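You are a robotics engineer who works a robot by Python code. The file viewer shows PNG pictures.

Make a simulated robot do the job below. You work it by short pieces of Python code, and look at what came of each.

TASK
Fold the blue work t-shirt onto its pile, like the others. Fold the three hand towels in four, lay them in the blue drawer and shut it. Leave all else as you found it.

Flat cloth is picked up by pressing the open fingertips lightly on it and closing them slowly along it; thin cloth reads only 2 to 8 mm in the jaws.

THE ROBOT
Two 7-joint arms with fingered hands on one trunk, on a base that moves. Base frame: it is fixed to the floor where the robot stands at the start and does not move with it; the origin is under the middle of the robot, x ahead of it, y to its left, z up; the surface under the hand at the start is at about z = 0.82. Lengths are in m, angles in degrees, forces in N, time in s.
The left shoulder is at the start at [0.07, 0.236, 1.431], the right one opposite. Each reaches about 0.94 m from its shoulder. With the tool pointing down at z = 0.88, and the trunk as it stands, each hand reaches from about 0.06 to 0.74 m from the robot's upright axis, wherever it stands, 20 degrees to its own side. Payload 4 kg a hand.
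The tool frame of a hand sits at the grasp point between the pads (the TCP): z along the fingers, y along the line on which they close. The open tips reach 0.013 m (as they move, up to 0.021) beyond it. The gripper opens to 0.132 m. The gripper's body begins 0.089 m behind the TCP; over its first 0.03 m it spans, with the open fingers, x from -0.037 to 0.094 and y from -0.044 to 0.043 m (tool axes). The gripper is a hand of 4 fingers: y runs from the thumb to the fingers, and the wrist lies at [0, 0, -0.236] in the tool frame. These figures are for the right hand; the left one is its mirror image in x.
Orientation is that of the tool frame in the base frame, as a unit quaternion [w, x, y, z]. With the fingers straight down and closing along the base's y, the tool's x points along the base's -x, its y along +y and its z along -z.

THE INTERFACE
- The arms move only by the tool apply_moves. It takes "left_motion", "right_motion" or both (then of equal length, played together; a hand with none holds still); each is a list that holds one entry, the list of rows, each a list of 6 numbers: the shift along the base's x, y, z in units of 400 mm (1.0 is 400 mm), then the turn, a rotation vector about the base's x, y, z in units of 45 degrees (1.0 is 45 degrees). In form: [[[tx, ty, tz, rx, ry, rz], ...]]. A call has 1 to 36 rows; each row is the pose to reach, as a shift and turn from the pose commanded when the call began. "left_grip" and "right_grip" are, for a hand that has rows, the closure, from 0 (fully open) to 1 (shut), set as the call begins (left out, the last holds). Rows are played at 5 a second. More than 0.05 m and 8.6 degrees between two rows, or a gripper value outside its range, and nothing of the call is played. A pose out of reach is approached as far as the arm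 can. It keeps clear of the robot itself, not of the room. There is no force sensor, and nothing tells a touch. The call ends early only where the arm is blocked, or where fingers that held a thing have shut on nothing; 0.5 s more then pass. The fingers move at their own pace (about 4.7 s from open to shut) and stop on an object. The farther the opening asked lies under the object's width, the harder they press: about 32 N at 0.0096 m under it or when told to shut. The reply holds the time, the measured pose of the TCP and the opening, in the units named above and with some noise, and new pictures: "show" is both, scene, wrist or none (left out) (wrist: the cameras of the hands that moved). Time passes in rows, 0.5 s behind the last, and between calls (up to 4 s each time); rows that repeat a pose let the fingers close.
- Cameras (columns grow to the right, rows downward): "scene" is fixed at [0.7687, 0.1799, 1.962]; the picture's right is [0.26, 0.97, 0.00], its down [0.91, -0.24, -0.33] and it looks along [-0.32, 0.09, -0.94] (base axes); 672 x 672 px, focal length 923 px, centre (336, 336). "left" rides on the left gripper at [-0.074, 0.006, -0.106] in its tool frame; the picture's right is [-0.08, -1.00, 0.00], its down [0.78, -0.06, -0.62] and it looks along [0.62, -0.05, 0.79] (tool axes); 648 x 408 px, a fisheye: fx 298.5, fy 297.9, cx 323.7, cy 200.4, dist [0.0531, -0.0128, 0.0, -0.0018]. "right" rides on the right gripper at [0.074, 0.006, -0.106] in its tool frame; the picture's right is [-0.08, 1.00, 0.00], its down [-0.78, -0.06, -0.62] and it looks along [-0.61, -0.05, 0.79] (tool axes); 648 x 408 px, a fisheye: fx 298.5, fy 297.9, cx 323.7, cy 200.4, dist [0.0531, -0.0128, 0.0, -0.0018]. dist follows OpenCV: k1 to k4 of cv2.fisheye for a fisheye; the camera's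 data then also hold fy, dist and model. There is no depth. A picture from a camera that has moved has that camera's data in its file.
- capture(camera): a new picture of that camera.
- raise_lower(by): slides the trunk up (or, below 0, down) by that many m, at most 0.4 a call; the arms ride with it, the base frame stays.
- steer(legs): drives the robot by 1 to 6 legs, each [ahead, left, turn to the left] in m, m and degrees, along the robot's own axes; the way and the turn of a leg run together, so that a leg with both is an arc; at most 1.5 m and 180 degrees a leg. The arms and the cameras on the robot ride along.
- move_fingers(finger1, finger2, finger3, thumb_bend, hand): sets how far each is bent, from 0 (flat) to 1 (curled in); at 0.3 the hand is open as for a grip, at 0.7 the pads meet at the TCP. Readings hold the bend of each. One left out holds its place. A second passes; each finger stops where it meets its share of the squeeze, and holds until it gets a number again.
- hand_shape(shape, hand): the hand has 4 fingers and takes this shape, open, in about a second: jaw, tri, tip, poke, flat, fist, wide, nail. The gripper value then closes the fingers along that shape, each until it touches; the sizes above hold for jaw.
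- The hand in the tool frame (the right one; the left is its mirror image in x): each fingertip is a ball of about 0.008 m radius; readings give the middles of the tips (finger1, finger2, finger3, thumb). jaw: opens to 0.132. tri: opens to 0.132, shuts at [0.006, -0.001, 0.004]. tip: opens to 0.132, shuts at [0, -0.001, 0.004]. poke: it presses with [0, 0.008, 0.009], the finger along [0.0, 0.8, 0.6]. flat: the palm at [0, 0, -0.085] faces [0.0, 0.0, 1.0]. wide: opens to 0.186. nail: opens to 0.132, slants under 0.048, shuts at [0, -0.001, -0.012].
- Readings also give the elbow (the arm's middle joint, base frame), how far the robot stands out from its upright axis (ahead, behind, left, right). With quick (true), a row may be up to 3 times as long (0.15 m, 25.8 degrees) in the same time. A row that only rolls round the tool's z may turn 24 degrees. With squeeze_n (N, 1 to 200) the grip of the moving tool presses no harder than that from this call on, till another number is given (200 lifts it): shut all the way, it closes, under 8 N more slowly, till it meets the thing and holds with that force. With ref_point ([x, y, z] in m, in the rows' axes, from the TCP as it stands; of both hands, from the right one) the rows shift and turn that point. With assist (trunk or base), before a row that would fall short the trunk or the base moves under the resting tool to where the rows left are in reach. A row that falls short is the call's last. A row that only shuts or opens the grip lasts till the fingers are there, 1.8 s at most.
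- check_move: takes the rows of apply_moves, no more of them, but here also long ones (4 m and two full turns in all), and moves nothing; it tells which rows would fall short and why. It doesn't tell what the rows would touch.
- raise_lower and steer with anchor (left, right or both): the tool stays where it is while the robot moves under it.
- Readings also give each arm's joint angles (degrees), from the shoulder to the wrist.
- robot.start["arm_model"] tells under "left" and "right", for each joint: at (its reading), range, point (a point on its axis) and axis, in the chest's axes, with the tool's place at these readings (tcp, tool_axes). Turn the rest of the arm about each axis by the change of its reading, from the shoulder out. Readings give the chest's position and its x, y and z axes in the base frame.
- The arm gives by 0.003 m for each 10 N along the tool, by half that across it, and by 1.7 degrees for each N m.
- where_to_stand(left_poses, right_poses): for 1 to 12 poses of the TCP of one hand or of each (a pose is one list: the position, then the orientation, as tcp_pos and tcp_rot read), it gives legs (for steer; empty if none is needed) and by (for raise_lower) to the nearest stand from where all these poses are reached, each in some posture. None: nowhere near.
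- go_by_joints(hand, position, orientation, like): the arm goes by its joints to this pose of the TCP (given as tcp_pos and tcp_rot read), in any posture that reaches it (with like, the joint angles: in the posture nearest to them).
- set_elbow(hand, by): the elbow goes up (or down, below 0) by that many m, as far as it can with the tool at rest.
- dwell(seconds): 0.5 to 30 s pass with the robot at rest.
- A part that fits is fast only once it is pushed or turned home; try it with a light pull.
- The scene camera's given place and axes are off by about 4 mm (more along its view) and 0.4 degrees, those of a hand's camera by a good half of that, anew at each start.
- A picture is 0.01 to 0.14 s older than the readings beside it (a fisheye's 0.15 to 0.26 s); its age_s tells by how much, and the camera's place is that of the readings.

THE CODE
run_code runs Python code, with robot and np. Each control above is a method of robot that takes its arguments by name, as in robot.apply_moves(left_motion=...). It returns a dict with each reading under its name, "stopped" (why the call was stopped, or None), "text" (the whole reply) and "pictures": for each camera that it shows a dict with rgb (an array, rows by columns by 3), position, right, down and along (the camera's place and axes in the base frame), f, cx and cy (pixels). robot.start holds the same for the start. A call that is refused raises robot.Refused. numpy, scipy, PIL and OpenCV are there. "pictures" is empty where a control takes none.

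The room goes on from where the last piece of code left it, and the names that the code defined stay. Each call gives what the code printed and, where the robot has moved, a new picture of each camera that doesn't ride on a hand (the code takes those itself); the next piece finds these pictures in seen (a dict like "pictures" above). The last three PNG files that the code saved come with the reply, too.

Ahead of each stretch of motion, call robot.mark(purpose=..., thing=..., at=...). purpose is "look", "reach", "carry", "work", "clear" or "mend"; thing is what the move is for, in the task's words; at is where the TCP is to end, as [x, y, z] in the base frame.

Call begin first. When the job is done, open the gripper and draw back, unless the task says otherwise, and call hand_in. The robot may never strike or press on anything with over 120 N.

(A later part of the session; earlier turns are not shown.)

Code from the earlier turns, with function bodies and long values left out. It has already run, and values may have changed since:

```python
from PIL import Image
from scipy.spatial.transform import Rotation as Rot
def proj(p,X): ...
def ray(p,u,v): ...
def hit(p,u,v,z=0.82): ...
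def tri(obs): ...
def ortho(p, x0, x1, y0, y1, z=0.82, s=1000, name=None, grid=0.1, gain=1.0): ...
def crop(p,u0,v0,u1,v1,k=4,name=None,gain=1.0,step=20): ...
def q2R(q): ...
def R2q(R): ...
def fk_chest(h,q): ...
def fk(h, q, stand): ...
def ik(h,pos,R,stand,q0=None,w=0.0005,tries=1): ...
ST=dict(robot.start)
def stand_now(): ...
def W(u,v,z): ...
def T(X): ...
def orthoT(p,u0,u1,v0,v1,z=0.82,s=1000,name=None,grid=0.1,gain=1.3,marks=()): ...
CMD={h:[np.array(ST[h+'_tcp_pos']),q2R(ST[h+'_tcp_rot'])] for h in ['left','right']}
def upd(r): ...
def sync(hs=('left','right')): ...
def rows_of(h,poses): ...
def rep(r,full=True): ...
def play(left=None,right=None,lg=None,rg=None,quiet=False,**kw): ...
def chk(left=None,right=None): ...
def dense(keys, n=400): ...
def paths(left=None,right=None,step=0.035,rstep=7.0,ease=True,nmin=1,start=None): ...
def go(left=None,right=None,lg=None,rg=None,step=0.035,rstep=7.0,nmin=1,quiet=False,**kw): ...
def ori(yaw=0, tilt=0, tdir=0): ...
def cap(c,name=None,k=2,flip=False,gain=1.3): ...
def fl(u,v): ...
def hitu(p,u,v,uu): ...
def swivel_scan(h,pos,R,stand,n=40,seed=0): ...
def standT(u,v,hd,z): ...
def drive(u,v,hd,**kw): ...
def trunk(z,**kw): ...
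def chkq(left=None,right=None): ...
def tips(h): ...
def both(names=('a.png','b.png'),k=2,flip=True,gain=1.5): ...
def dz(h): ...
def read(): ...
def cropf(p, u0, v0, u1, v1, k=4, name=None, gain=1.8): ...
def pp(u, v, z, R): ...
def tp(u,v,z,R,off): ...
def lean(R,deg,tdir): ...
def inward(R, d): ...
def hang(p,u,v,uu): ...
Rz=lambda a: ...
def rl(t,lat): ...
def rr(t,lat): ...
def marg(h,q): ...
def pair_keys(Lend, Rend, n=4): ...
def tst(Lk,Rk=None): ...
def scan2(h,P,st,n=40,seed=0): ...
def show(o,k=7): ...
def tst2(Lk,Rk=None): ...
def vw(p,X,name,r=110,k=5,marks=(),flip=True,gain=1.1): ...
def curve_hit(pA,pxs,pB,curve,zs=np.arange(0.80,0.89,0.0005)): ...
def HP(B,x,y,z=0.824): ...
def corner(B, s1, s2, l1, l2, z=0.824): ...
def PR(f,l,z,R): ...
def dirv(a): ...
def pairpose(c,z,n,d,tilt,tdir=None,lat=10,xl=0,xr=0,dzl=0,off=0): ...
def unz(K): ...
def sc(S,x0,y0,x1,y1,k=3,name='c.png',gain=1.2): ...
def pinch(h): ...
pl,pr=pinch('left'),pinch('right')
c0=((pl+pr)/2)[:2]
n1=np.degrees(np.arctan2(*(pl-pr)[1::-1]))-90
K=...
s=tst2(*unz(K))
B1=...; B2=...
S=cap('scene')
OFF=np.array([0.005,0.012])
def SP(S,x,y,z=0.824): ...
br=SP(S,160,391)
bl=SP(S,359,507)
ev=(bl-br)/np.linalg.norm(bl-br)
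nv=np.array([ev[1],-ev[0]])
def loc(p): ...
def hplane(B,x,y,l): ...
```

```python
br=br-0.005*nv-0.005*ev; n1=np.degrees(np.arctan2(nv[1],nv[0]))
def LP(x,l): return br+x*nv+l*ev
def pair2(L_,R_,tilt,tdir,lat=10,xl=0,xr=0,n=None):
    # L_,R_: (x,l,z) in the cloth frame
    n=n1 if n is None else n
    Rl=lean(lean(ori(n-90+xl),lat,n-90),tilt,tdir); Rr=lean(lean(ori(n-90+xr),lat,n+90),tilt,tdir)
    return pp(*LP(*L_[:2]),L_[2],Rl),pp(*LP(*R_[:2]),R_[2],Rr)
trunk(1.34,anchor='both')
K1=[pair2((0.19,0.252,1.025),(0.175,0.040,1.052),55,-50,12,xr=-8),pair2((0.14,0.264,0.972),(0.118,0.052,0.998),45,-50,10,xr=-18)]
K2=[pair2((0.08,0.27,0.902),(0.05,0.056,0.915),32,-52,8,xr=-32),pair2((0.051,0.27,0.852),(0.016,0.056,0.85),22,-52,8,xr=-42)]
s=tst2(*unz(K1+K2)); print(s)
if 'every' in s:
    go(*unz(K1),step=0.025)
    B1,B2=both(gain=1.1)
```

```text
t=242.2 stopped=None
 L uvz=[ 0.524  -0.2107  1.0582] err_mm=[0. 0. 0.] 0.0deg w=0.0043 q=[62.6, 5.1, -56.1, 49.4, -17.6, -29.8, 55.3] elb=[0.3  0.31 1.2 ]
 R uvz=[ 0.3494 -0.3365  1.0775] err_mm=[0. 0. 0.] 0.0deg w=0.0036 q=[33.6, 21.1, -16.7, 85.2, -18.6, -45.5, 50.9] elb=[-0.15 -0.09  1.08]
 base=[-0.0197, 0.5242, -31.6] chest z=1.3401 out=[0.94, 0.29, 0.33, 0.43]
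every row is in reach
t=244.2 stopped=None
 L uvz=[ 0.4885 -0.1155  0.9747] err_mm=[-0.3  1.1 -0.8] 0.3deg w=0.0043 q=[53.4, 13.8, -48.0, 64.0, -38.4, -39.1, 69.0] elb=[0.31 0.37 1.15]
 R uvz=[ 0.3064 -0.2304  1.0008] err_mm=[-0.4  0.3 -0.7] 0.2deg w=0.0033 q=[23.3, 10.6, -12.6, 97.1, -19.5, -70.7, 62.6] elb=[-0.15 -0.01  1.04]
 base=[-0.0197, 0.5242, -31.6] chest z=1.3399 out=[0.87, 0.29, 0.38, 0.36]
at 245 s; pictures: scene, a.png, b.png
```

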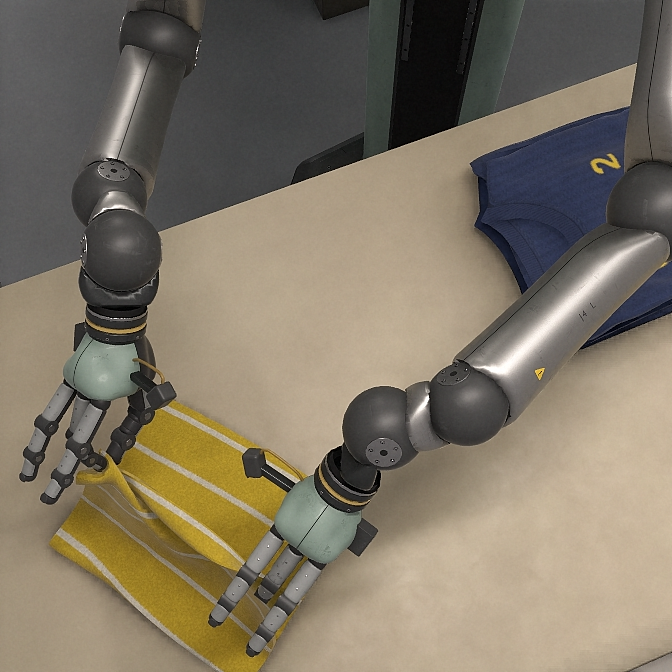

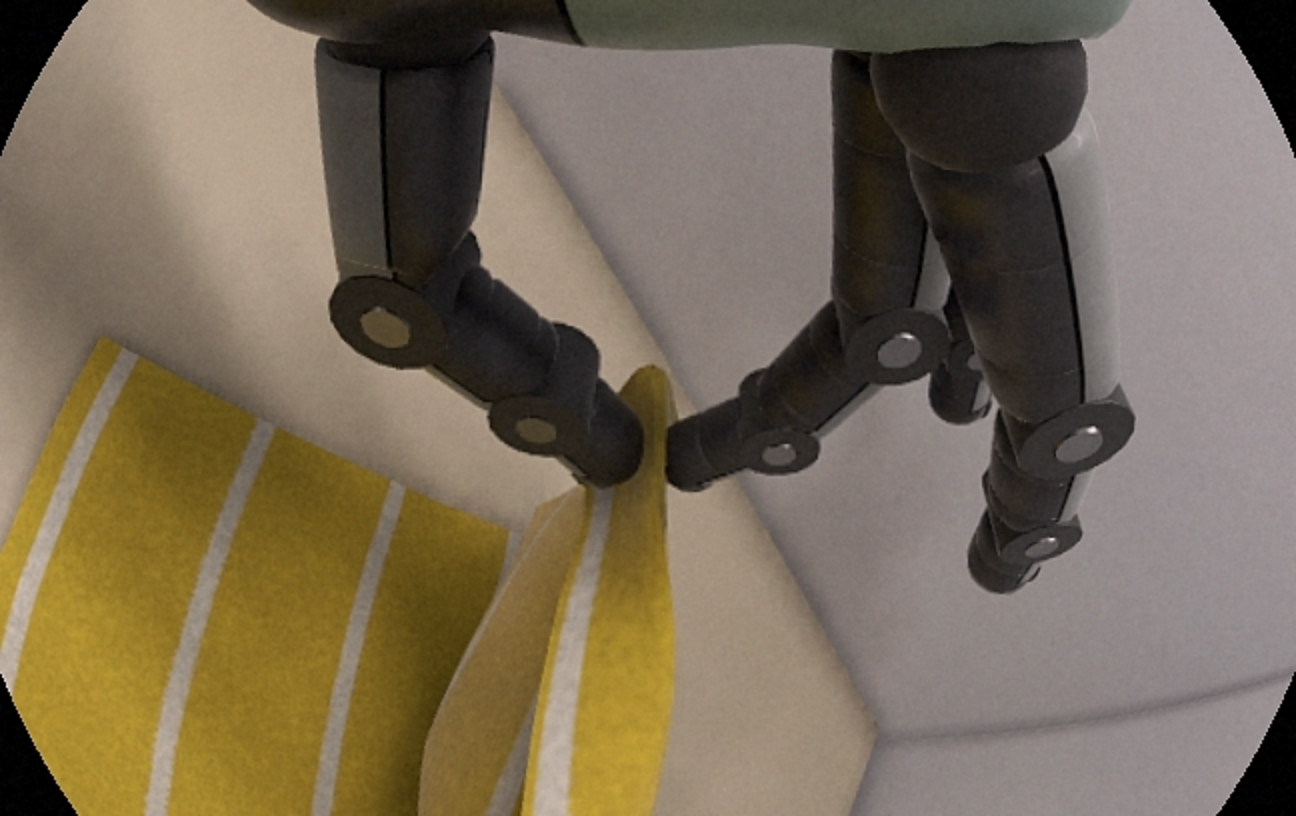

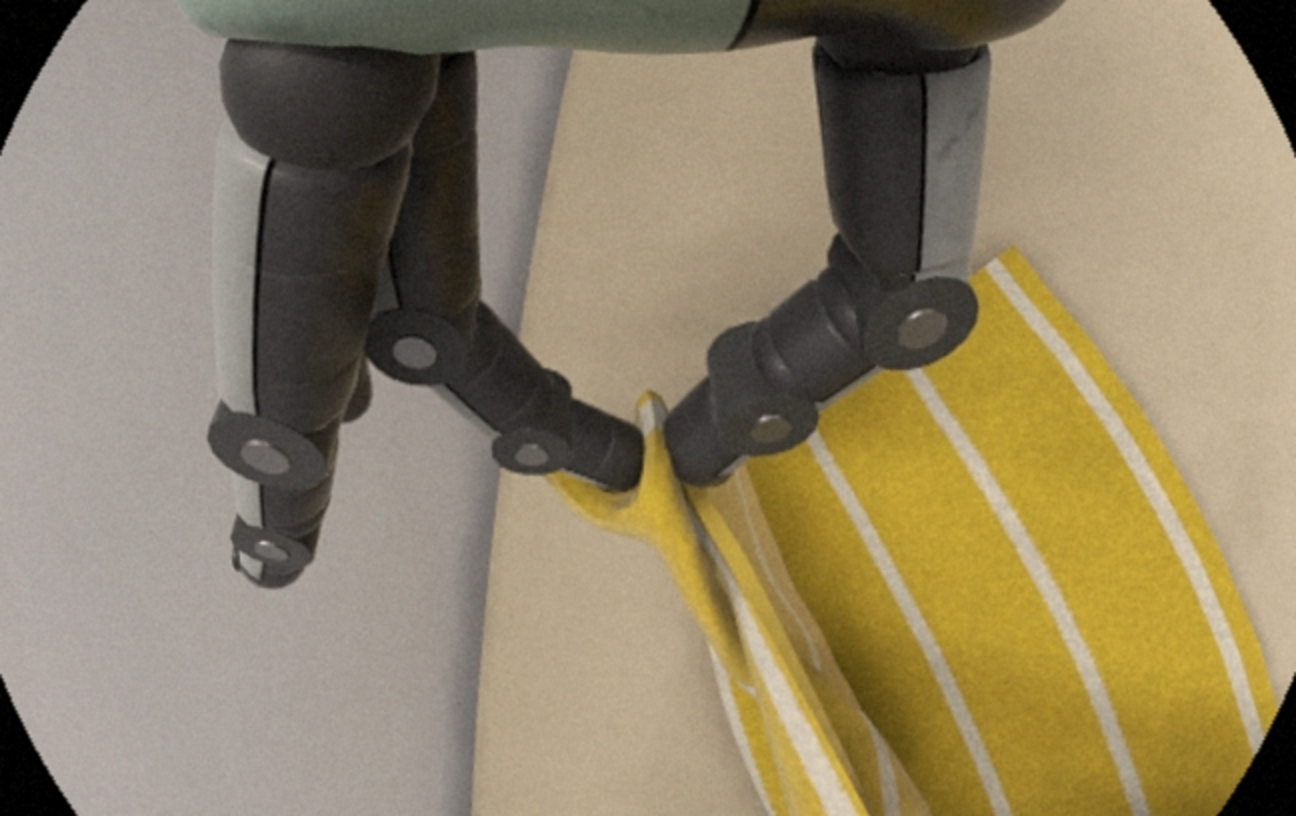

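```python
S=cap('scene'); bk=sc(S,30,380,330,672,k=4)
print('corners',loc(HP(B1,103,336)),loc(HP(B2,1013,247)))
for z in (0.835,0.845): print('fold',[loc(SP(S,*p,z)) for p in [(51,542),(140,612),(240,672),(262,668)]])
```

```text
corners [-0.0003  0.2994] [0.0006 0.003 ]
fold [array([0.2289, 0.0003]), array([0.2419, 0.138 ]), array([0.2388, 0.2743]), array([0.2225, 0.2938])]
fold [array([0.2284, 0.0035]), array([0.2412, 0.1399]), array([0.2382, 0.2751]), array([0.222 , 0.2945])]
at 245 s; pictures: c.png
```

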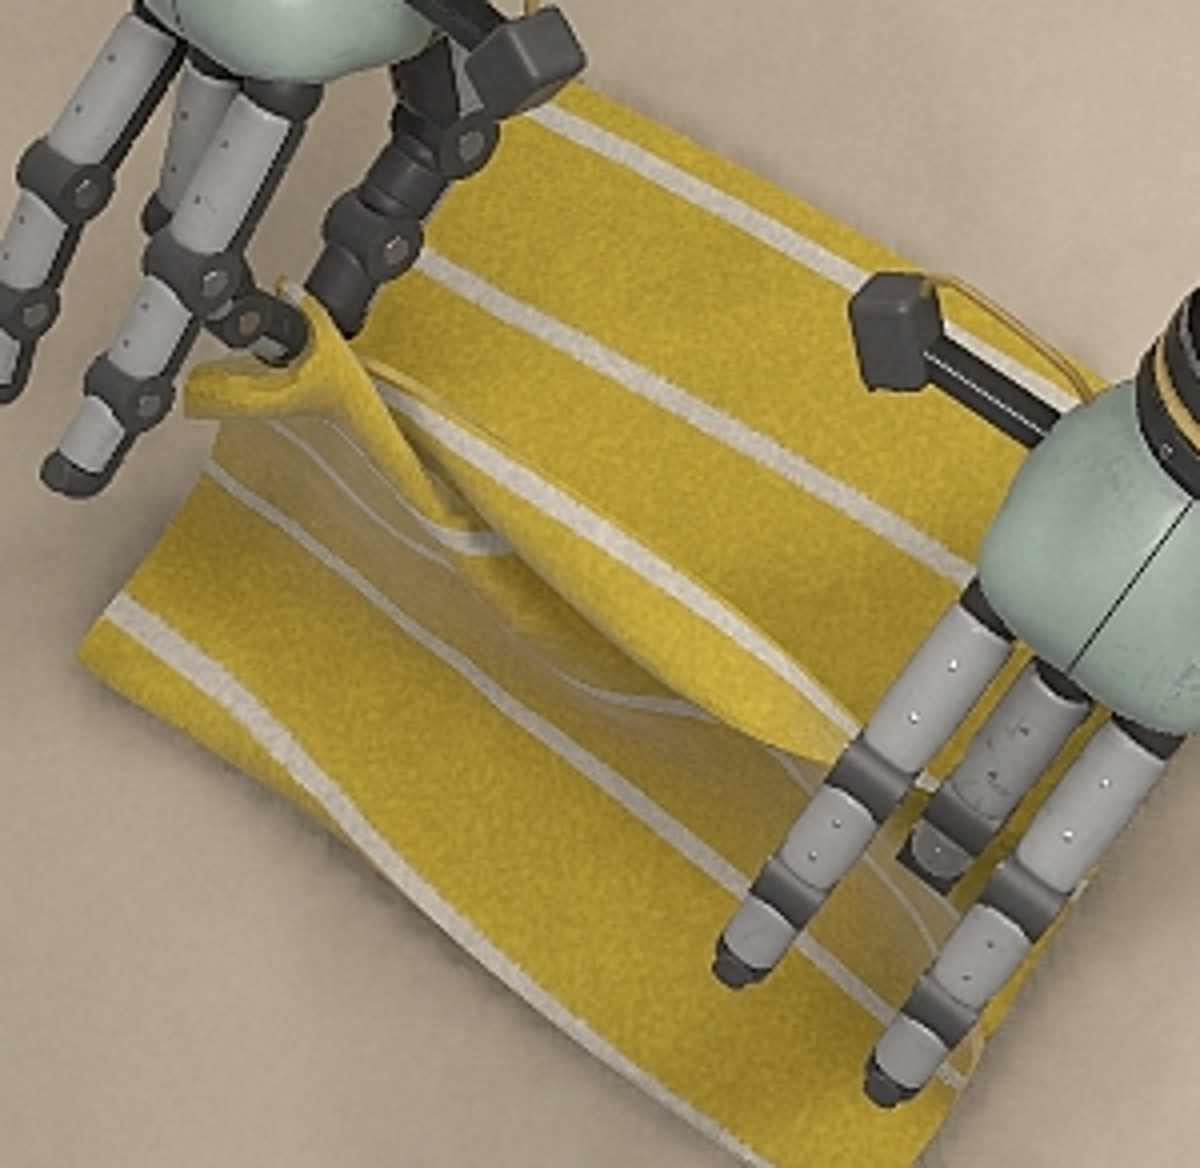

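```python
K2=[pair2((0.083,0.274,0.900),(0.062,0.058,0.915),30,-52,8,xr=-34),pair2((0.052,0.275,0.852),(0.016,0.058,0.852),18,-52,8,xr=-48)]
s=tst2(*unz(K2)); print(s)
if 'every' in s:
    go(*unz(K2),step=0.022)
    B1,B2=both(gain=1.1); S=cap('scene'); bk=sc(S,30,340,390,672,k=3)
```

```text
every row is in reach
t=248.2 stopped=None
 L uvz=[ 0.4445 -0.0411  0.8563] err_mm=[-0.1  0.9 -0.4] 0.3deg w=0.0043 q=[55.4, 6.0, -42.3, 41.7, -60.2, -43.2, 74.0] elb=[0.3  0.33 1.16]
 R uvz=[ 0.2501 -0.1477  0.8559] err_mm=[-0.1  0.2 -0.8] 0.2deg w=0.0033 q=[16.2, -2.8, -5.9, 89.0, -7.3, -85.6, 74.0] elb=[-0.13  0.07  1.02]
 base=[-0.0197, 0.5242, -31.6] chest z=1.3399 out=[0.81, 0.29, 0.33, 0.3]
at 248 s; pictures: scene, a.png, b.png, c.png
```

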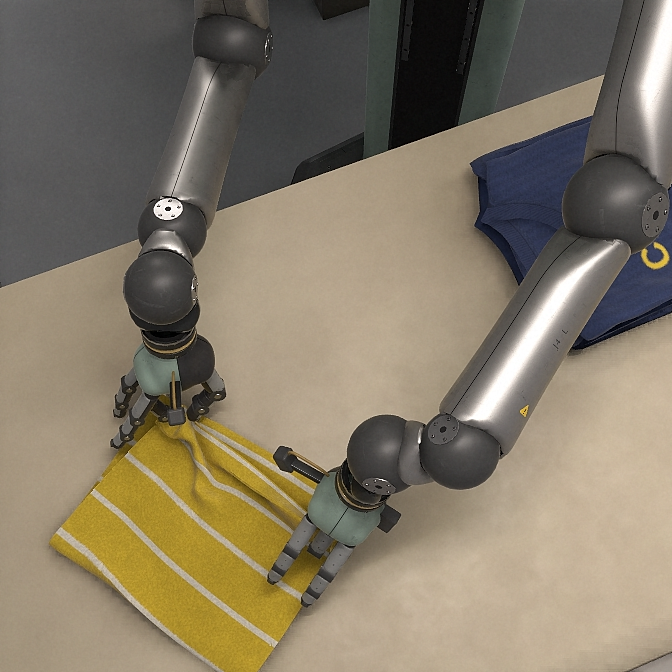

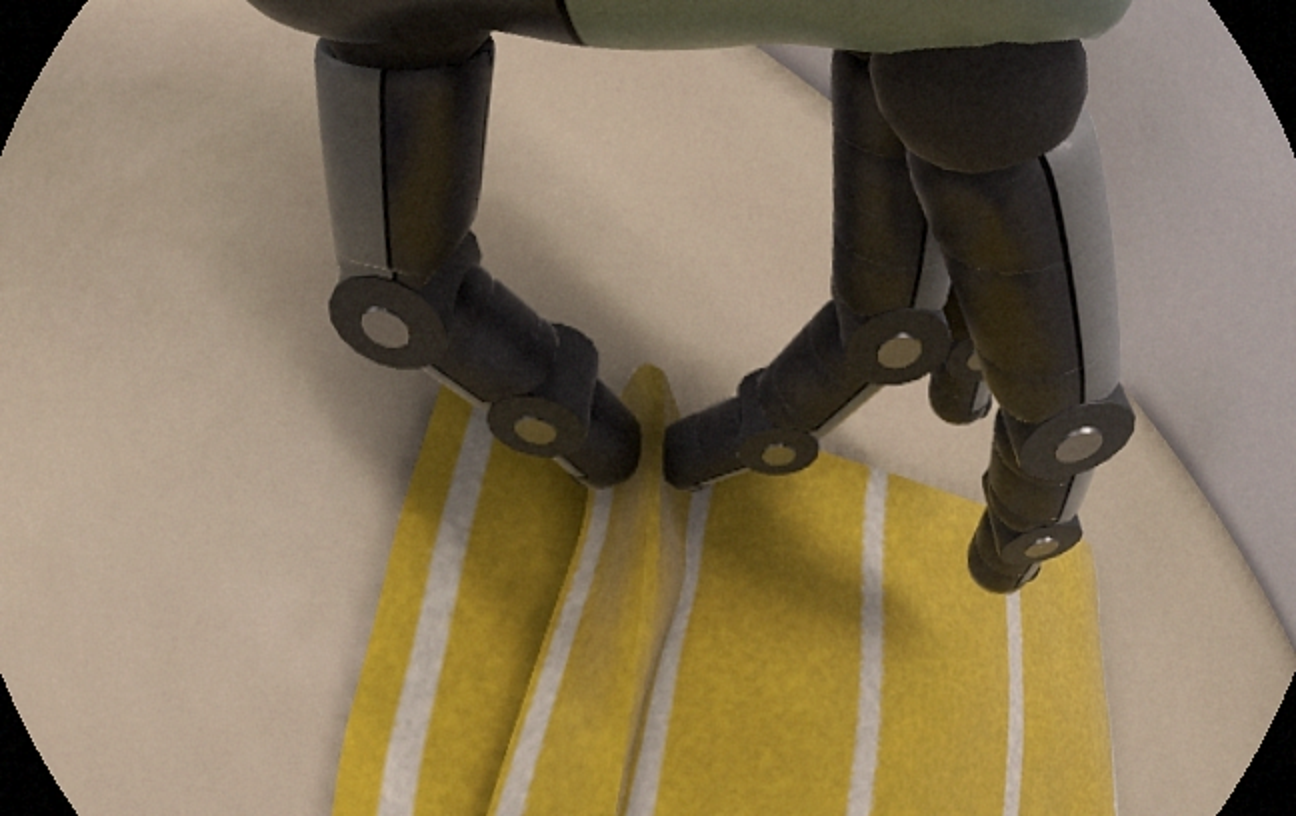

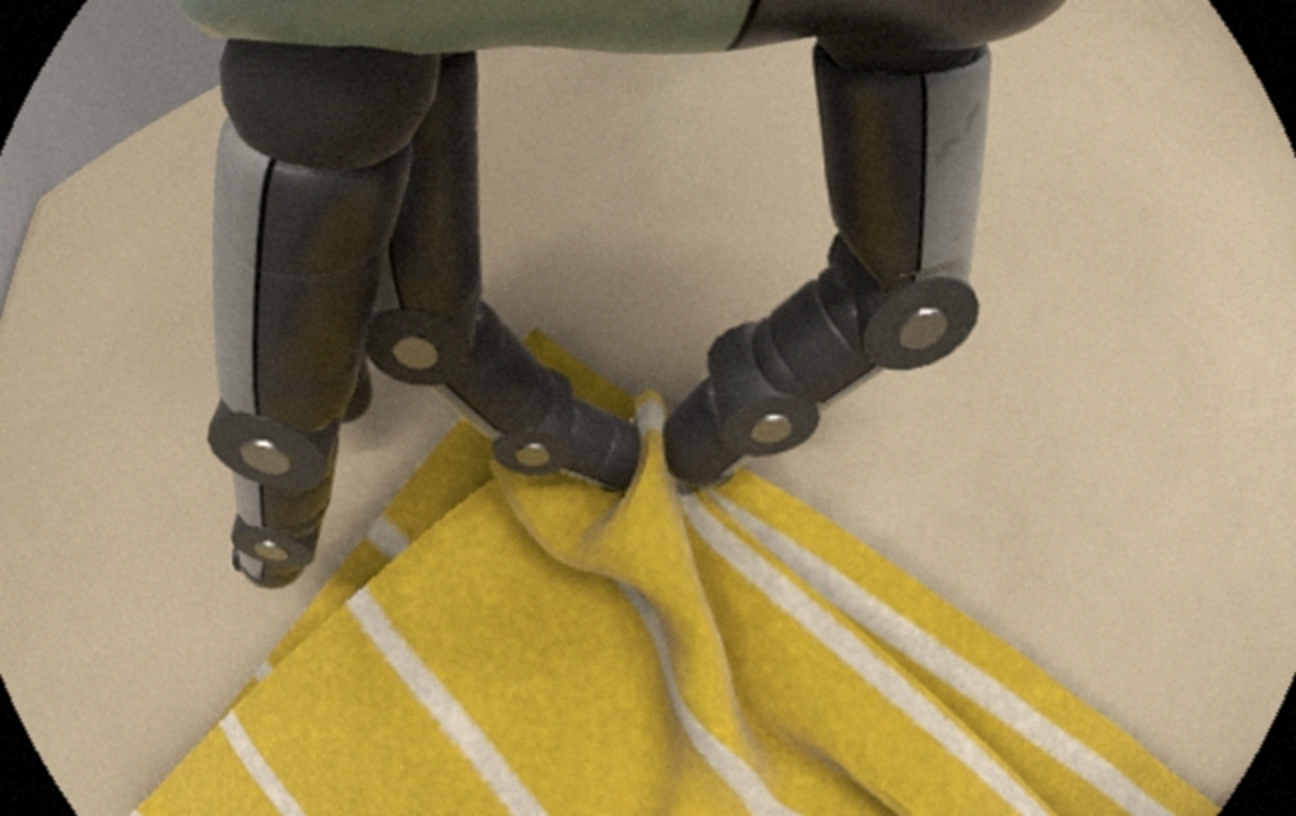

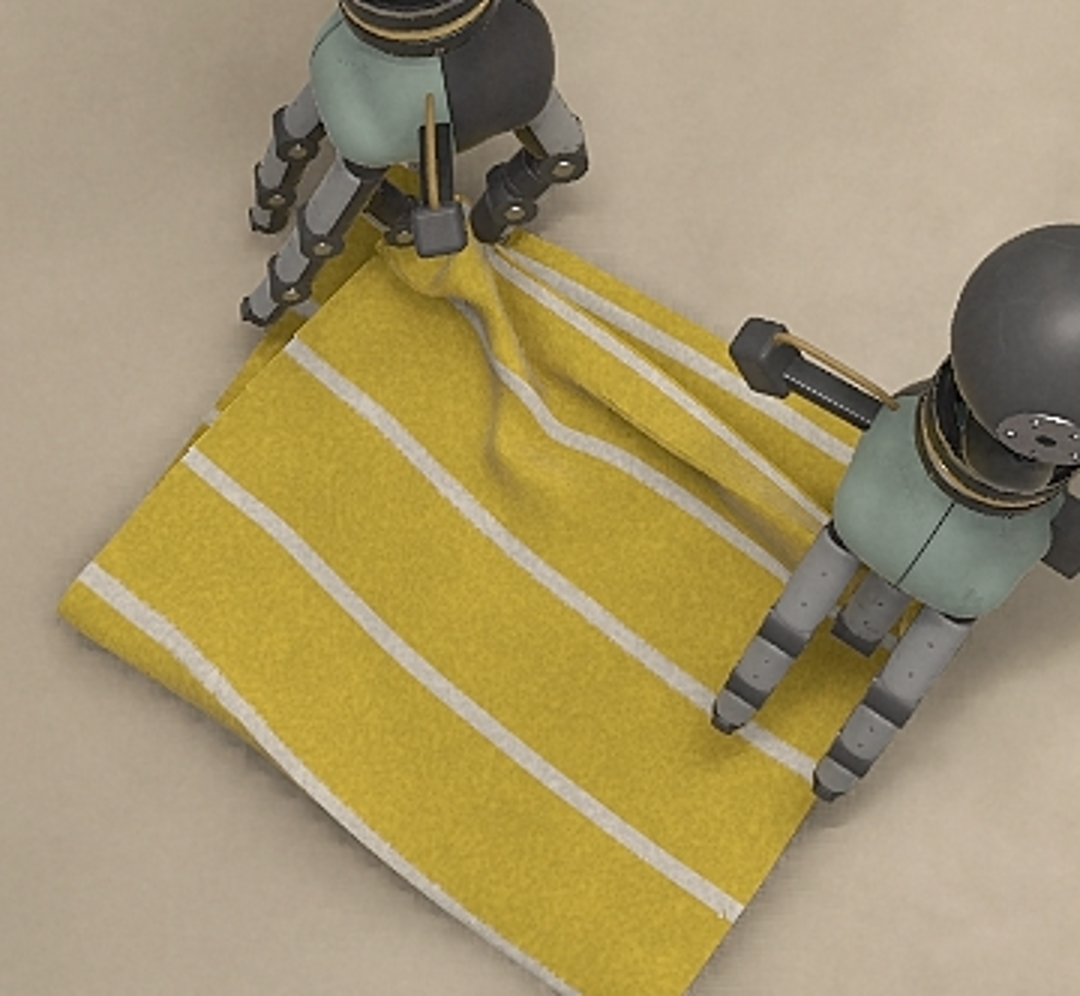

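```python
robot.mark(purpose='clear',thing='yellow hand towel',at=[float(x) for x in W(*LP(0.02,0.16),0.92)])
K=[pair2((0.036,0.275,0.853),(0.016,0.052,0.852),16,-52,8,xr=-52)]
go(*unz(K),lg=0.55,rg=0.55,nmin=8,quiet=True)
K=[pair2((0.025,0.275,0.905),(0.01,0.052,0.905),22,-52,8,xr=-45)]
go(*unz(K))
B1,B2=both(gain=1.1); S=cap('scene'); bk=sc(S,30,340,390,672,k=3)
```

```text
t=251.2 stopped=None
 L uvz=[ 0.4272 -0.0194  0.9095] err_mm=[-0.5  1.1 -0.1] 0.5deg w=0.0591 q=[50.6, 13.0, -39.5, 64.5, -71.3, -47.9, 89.0] elb=[0.31 0.38 1.14]
 R uvz=[ 0.2408 -0.1462  0.9093] err_mm=[-0.8  0.4 -0.3] 0.3deg w=0.0597 q=[15.0, -1.7, -7.0, 99.0, -8.0, -90.8, 72.5] elb=[-0.14  0.07  1.01]
 base=[-0.0197, 0.5242, -31.6] chest z=1.3385 out=[0.8, 0.29, 0.38, 0.3]
at 251 s; pictures: scene, a.png, b.png, c.png
```

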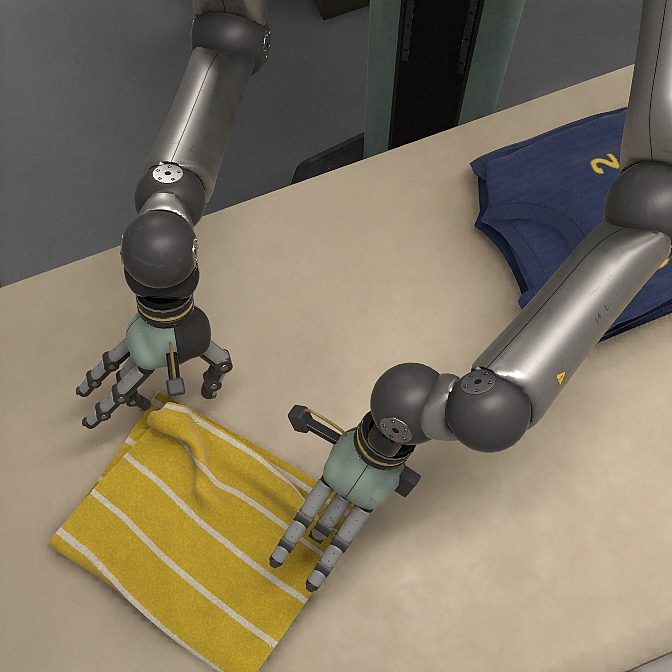

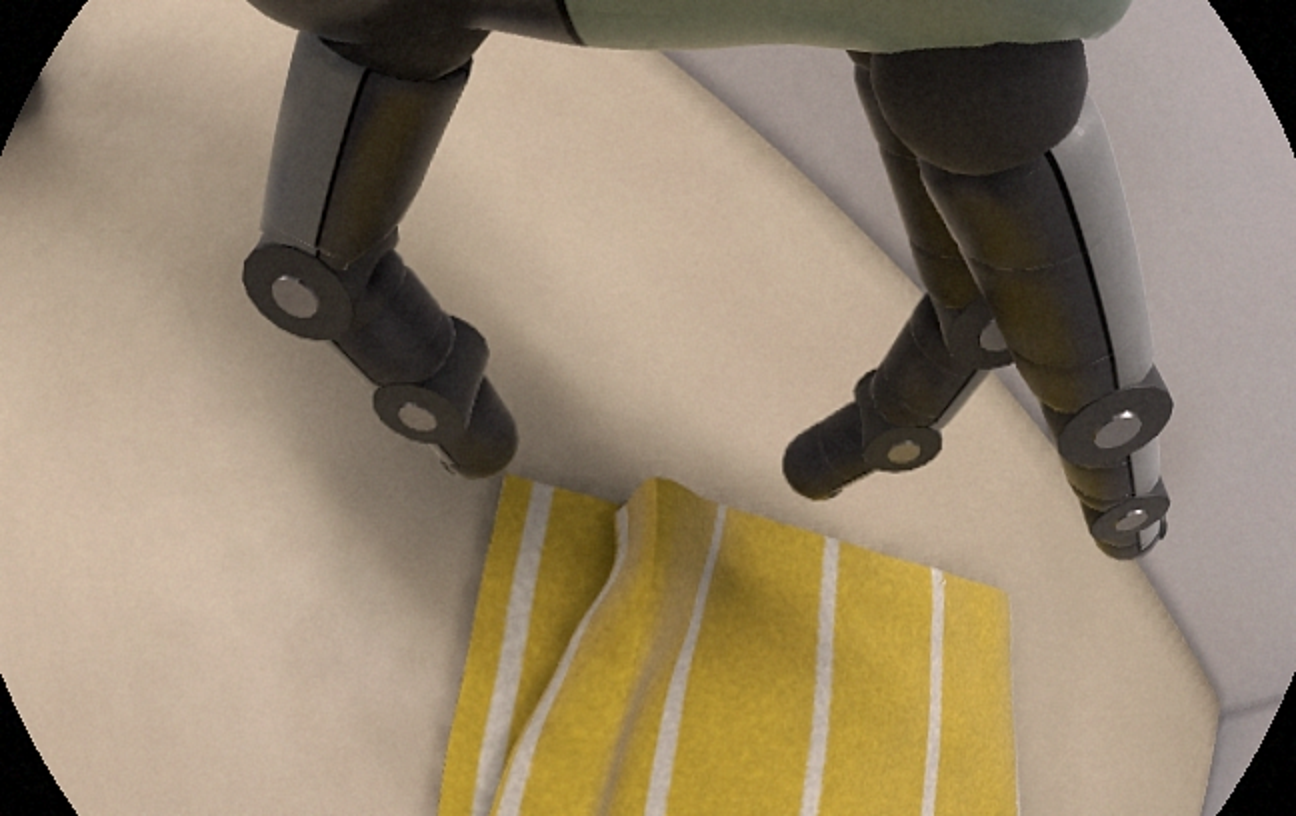

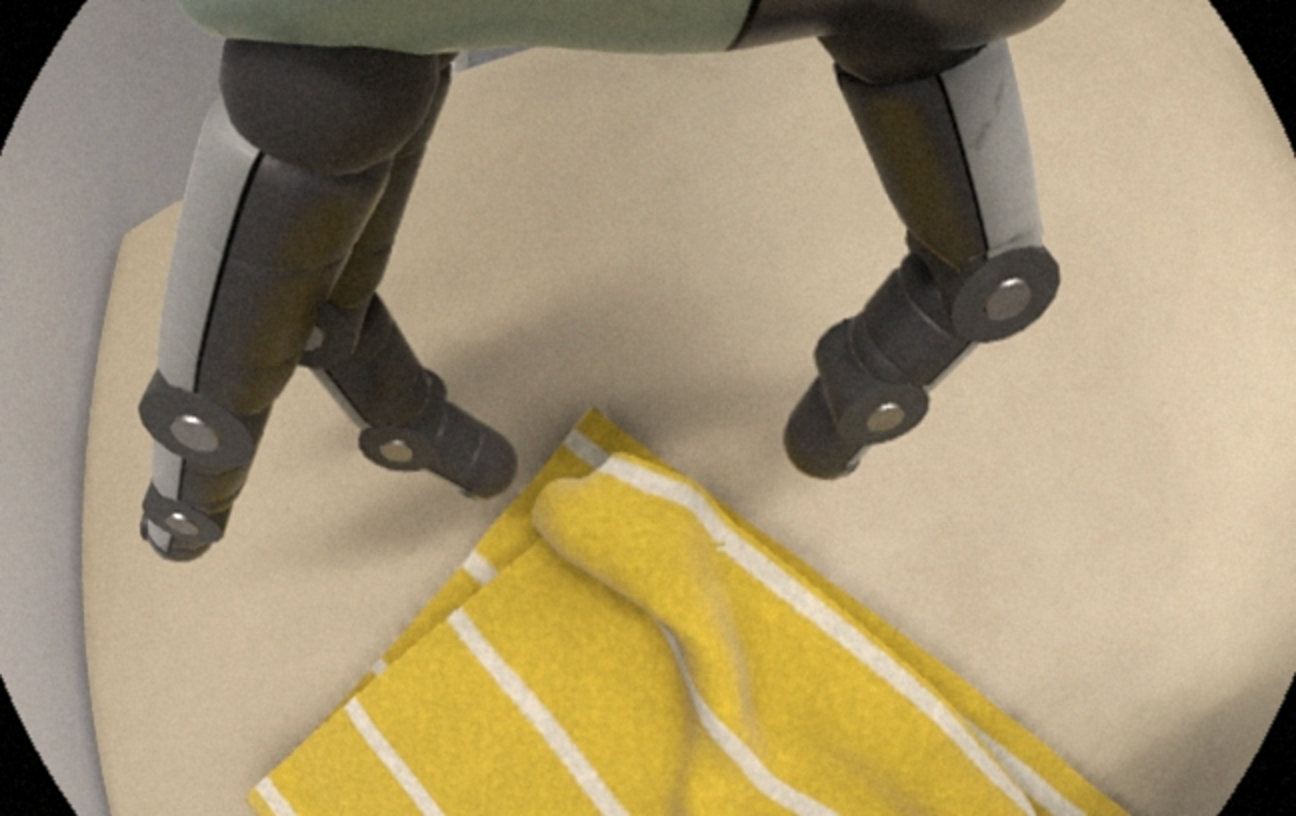

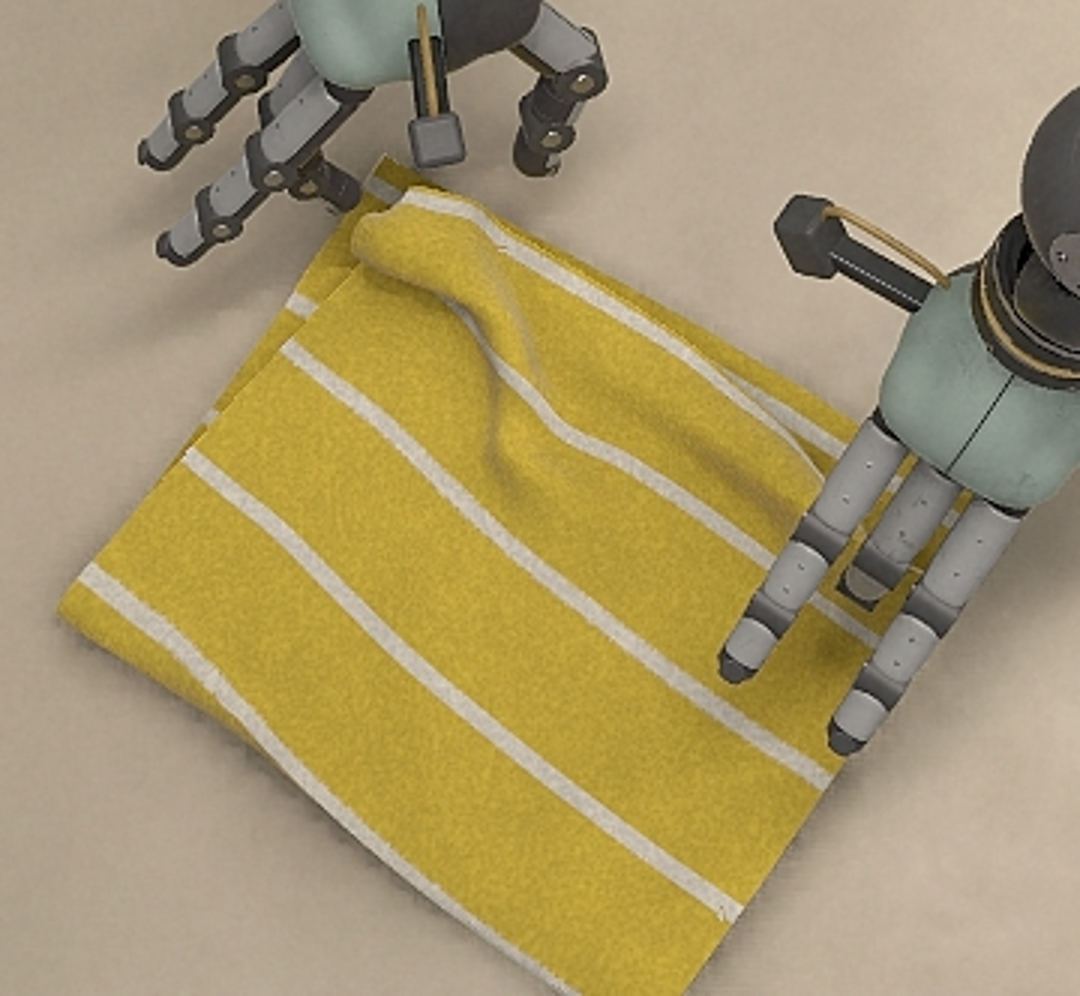

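```python
YEL=dict(br=br.copy(),nv=nv.copy(),ev=ev.copy(),n1=n1)
robot.mark(purpose='reach',thing='green hand towel',at=[float(x) for x in W(0.40,1.05,0.84)])
trunk(1.41)
drive(-0.17,0.72,22)
B1,B2=both(gain=1.1)
```

```text
t=252.6 stopped=None
 L uvz=[ 0.4272 -0.0195  0.9796] err_mm=[0. 0. 0.] 0.0deg w=0.0591 q=[50.5, 13.0, -39.6, 64.3, -71.1, -47.9, 88.7] elb=[0.31 0.38 1.21]
 R uvz=[ 0.2414 -0.1466  0.9805] err_mm=[0. 0. 0.] 0.0deg w=0.0597 q=[15.0, -1.9, -6.2, 98.8, -11.2, -90.7, 74.8] elb=[-0.14  0.07  1.08]
 base=[-0.0197, 0.5242, -31.6] chest z=1.4106 out=[0.8, 0.29, 0.38, 0.3]
t=255.8 stopped=None
 L uvz=[0.4495 1.023  0.9806] err_mm=[0. 0. 0.] 0.0deg w=0.0591 q=[50.6, 13.1, -39.5, 64.4, -71.2, -47.9, 88.8] elb=[0.05 1.12 1.21]
 R uvz=[0.4672 0.7979 0.9804] err_mm=[0. 0. 0.] 0.0deg w=0.0597 q=[14.9, -2.1, -5.9, 99.0, -11.2, -90.6, 74.6] elb=[0.09 0.58 1.08]
 base=[-0.0774, 0.8685, 28.6] chest z=1.4106 out=[0.8, 0.29, 0.38, 0.3]
 leg [-0.073  0.367 60.4  ] stand uv [-0.167  0.712  0.   ] 21.8
at 256 s; pictures: scene, a.png, b.png
```

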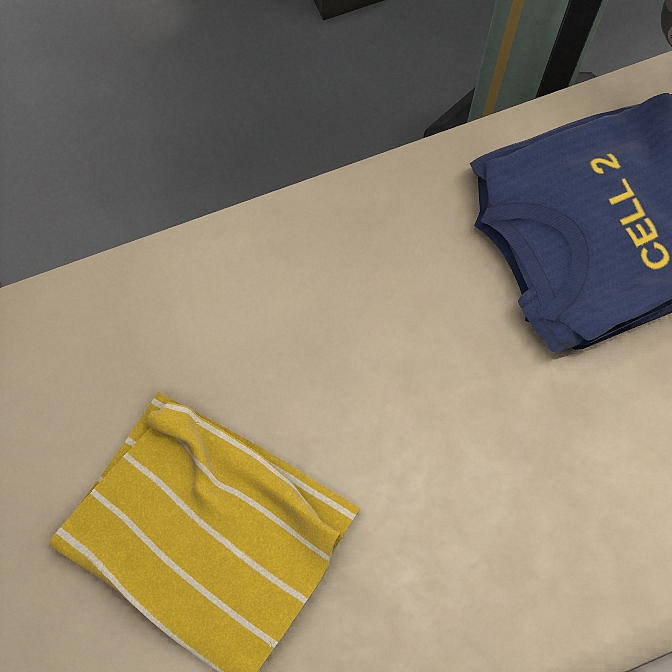

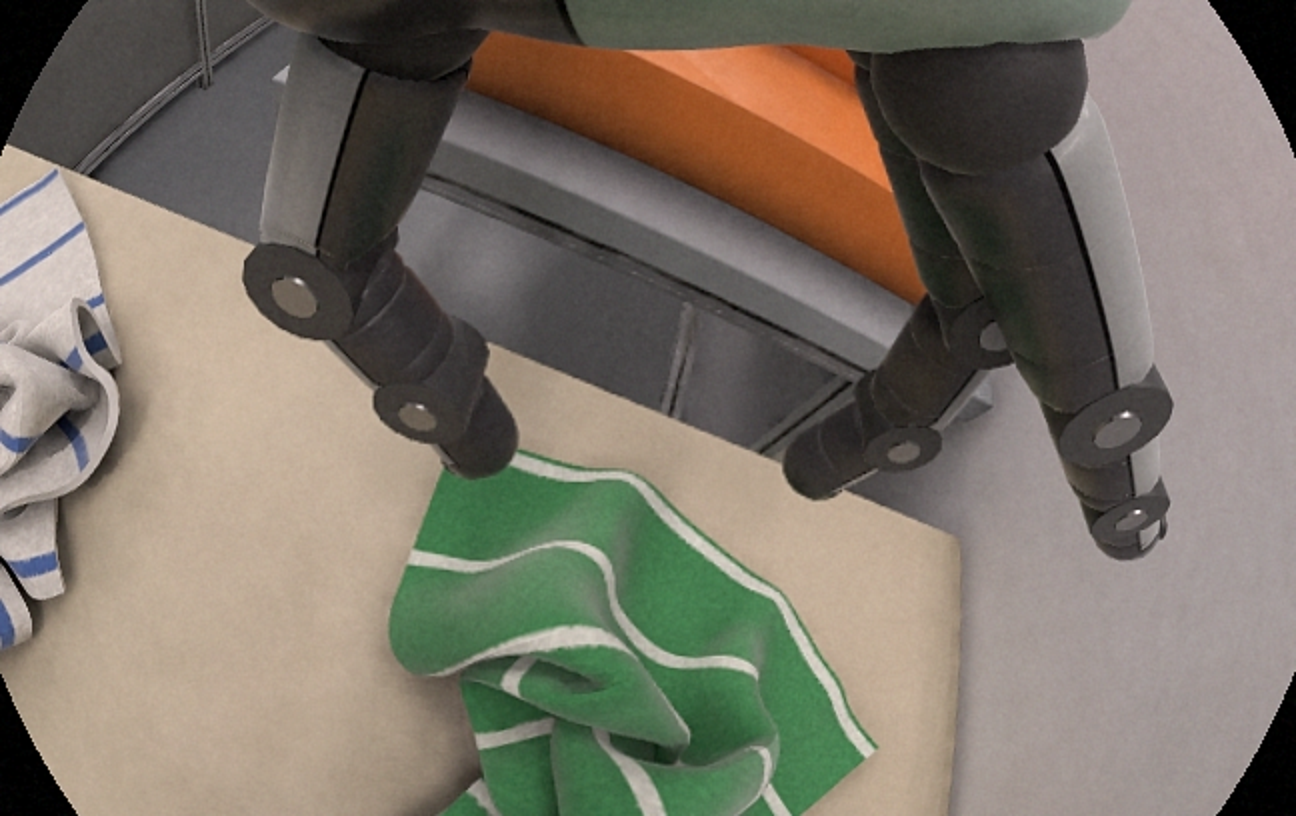

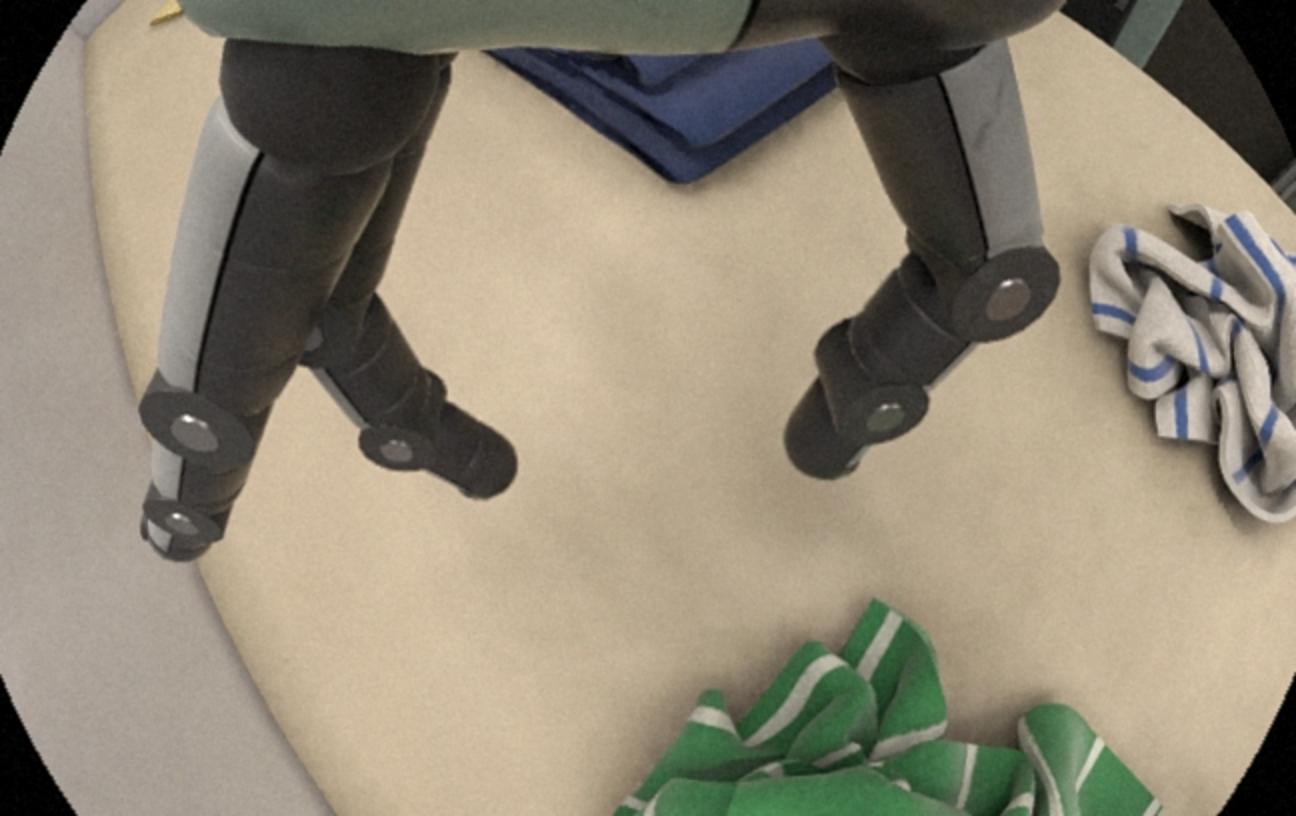

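```python
G1,G2=B1,B2
a=orthoT(B1,-0.02,0.74,0.75,1.2,z=0.826,s=1400,grid=0.05,gain=1.3); b=orthoT(B2,-0.02,0.74,0.75,1.2,z=0.826,s=1400,grid=0.05,gain=1.3)
I=Image.new('RGB',(a.width*2,a.height)); I.paste(a,(0,0)); I.paste(b,(a.width,0)); I.save('a.png')
for p in [(878,748),(520,449),(440,475),(412,552),(635,472),(780,590),(800,815),(57,168),(960,538)]: print(p,HP(B1,*p).round(3))
for p in [(876,598),(812,642),(710,690)]: print('R',p,HP(B2,*p).round(3))
```

```text
(878, 748) [0.658 0.986]
(520, 449) [0.43  1.085]
(440, 475) [0.399 1.057]
(412, 552) [0.4   1.019]
(635, 472) [0.488 1.095]
(780, 590) [0.581 1.059]
(800, 815) [0.613 0.946]
(57, 168) [0.076 1.137]
(960, 538) [0.721 1.132]
R (876, 598) [0.43  0.882]
R (812, 642) [0.466 0.876]
R (710, 690) [0.515 0.861]
at 256 s; pictures: a.png
```

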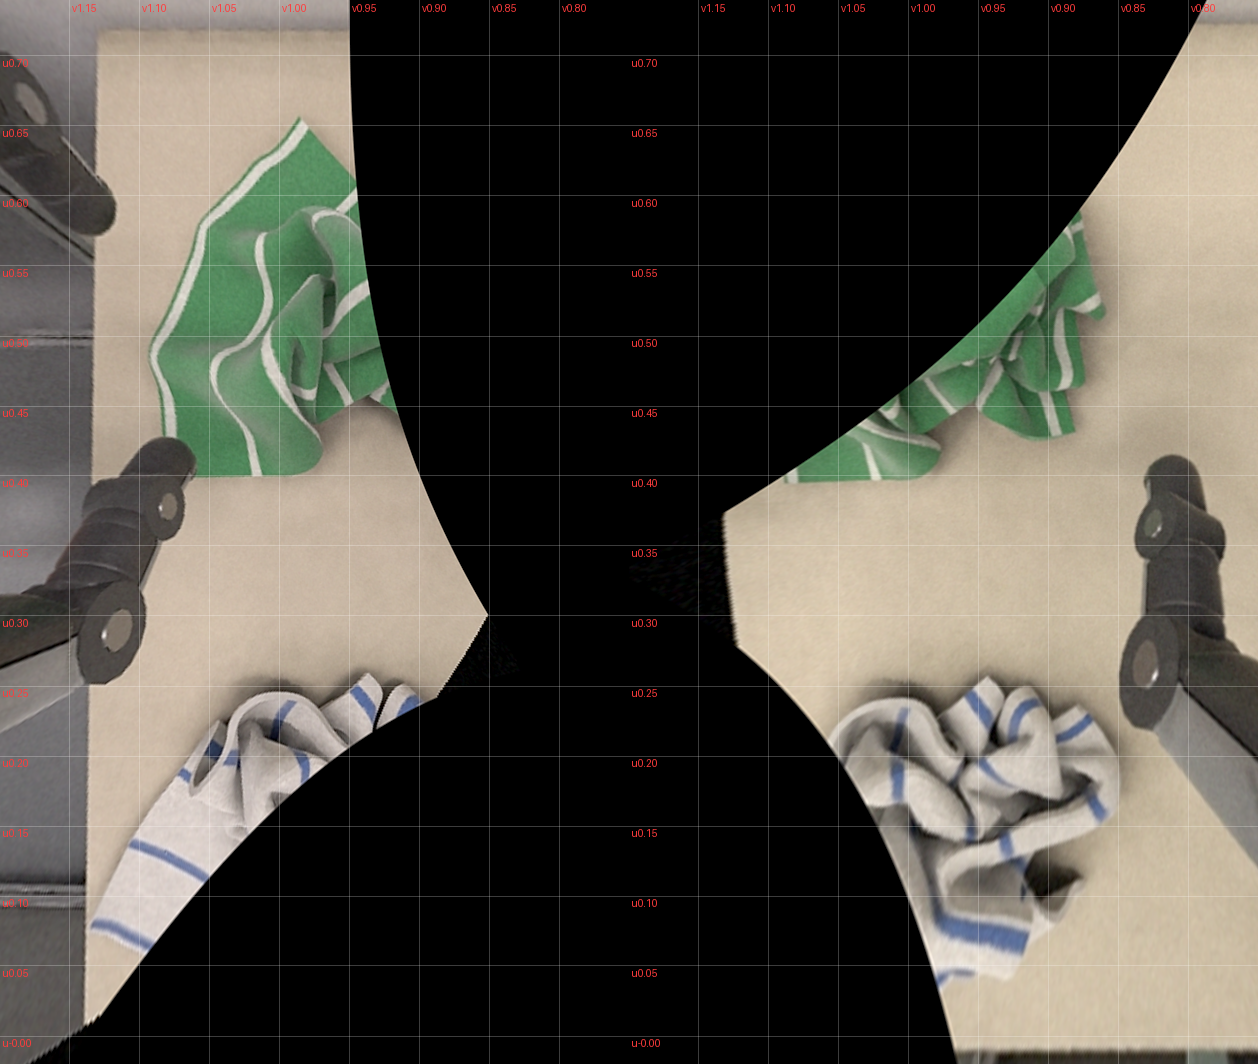

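```python
S=seen['scene']
def bearing(st,px):
    p=T(S['position'])[:2]-OFF; q=T(hit(S,*px,0.7))[:2]-OFF
    a=np.radians(st[2]); Rm=np.array([[np.cos(a),np.sin(a)],[-np.sin(a),np.cos(a)]])
    return Rm@(p-st[:2]),Rm@(q-p)/np.linalg.norm(q-p)
def inter(ls):
    A=np.zeros((2,2));b=np.zeros(2)
    for p,d in ls: M=np.eye(2)-np.outer(d,d);A+=M;b+=M@p
    return np.linalg.solve(A,b).round(3)
sts=[np.array(x) for x in [(-0.113,0.283,2.3),(-0.151,0.364,-38.4),(-0.109,0.306,31.5)]]
print(inter([bearing(s,p) for s,p in zip(sts,[(338,160),(389,148),(347,163)])]),inter([bearing(s,p) for s,p in zip(sts,[(400,143),(460,123),(386,150)])]))
for s,p in [(sts[0],(419,135)),(sts[1],(366,150)),(sts[1],(500,100)),(sts[2],(398,120)),(sts[2],(282,180))]:
    p0,d=bearing(s,p); print([ (p0+d*(x-p0[0])/d[0]).round(3) for x in (-0.05,-0.1,-0.2)])
# cabinet and bin, from the left camera, on planes v = const
def hv(B,x,y,v):
    p=T(B['position']); q=T(hit(B,*fl(x,y),0.0)); return (p+(q-p)*(v-p[1])/(q[1]-p[1])).round(3)
print(T(B1['position']))
for v in (1.2,1.25,1.3):
    print(v,[hv(B1,*p,v) for p in [(275,78),(445,92),(990,405),(470,88),(915,303),(600,48),(885,188)]])
```

```text
[-0.061 -0.059] [-0.061  0.063]
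[array([-0.05 ,  0.094]), array([-0.1  ,  0.128]), array([-0.2  ,  0.194])]
[array([-0.05 , -0.102]), array([-0.1  , -0.114]), array([-0.2  , -0.137])]
[array([-0.05 ,  0.118]), array([-0.1  ,  0.119]), array([-0.2 ,  0.12])]
[array([-0.05 ,  0.074]), array([-0.1  ,  0.161]), array([-0.2  ,  0.337])]
[array([-0.05 , -0.233]), array([-0.1 , -0.18]), array([-0.2  , -0.075])]
[0.42191882 0.96070118 1.0893    ]
1.2 [array([0.226, 1.2  , 0.888]), array([0.329, 1.2  , 0.915]), array([0.695, 1.2  , 0.881]), array([0.341, 1.2  , 0.922]), array([0.593, 1.2  , 0.919]), array([0.393, 1.2  , 0.966]), array([0.533, 1.2  , 0.968])]
1.25 [array([0.185, 1.25 , 0.847]), array([0.309, 1.25 , 0.878]), array([0.752, 1.25 , 0.837]), array([0.324, 1.25 , 0.887]), array([0.628, 1.25 , 0.884]), array([0.387, 1.25 , 0.941]), array([0.556, 1.25 , 0.943])]
1.3 [array([0.144, 1.3  , 0.805]), array([0.29 , 1.3  , 0.841]), array([0.809, 1.3  , 0.794]), array([0.307, 1.3  , 0.852]), array([0.664, 1.3  , 0.848]), array([0.381, 1.3  , 0.915]), array([0.58 , 1.3  , 0.918])]
at 256 s; pictures: none, as the robot has not moved
```

```python
def rebase(P,st_to):
    # the pose that P (wanted once the base stands at st_to = u,v,hd) has to have now
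    x,y,h=ST['robot x, y, heading']; b1=W(st_to[0],st_to[1],0); b0=np.array([x,y,0]); Rr=Rot.from_euler('z',h-(6.8+st_to[2]),degrees=True)
    return (b0+Rr.apply(P[0]-b1),Rr*P[1])
st=(-0.088,0.78,28)
GL=lean(ori(2,30,2),1.0,92); GR_=lean(ori(-36,0,0),1.5,54)
stt=standT(*st,1.28)
show(scan2('left',pp(0.42,1.055,0.83,GL),stt,16),4); show(scan2('right',pp(0.6167,0.979,0.83,GR_),stt,16),4)
Lk=[rebase(pp(0.41,1.05,1.02,ori(0,35,5)),st)]; Rk=[rebase(pp(0.57,0.945,1.02,lean(GR_,12,33)),st)]
print(tst2(Lk,Rk))
```

```text
20 [ 10.  -3. -23. 100.  -7. -80.  94.] [-0.05  1.03  0.94]
   17 [  9.  -6. -25. 100.  14. -80.  74.] [-0.04  1.01  0.95]
   10 [ 25.  10. -32.  95. -62. -70. 162.] [-0.01  1.14  0.98]
   22 [  69.   25.  -94.   96.  -53.  -39. -150.] [0.08 1.26 1.16]
   21 [  92.   15. -126.   98.  -37.  -27. -130.] [0.13 1.24 1.28]
   18 [ 51.  -5.  -4.  42.  -5. -91. -15.] [0.32 0.77 1.09]
   19 [ 52.  -4.  -2.  40. -17. -91.  -4.] [0.33 0.76 1.09]
   13 [ 55. -10.  -4.  33.  36. -87. -52.] [0.32 0.8  1.11]
   11 [ 59. -12.  -0.  26.  45. -82. -61.] [0.32 0.81 1.13]
   9 [ 68.  -0. -17.  11. -52. -69.  31.] [0.37 0.77 1.18]
   2 [ 72.  -1. -20.   4. -51. -65.  30.] [0.37 0.78 1.2 ]
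every row is in reach
at 256 s; pictures: scene
```

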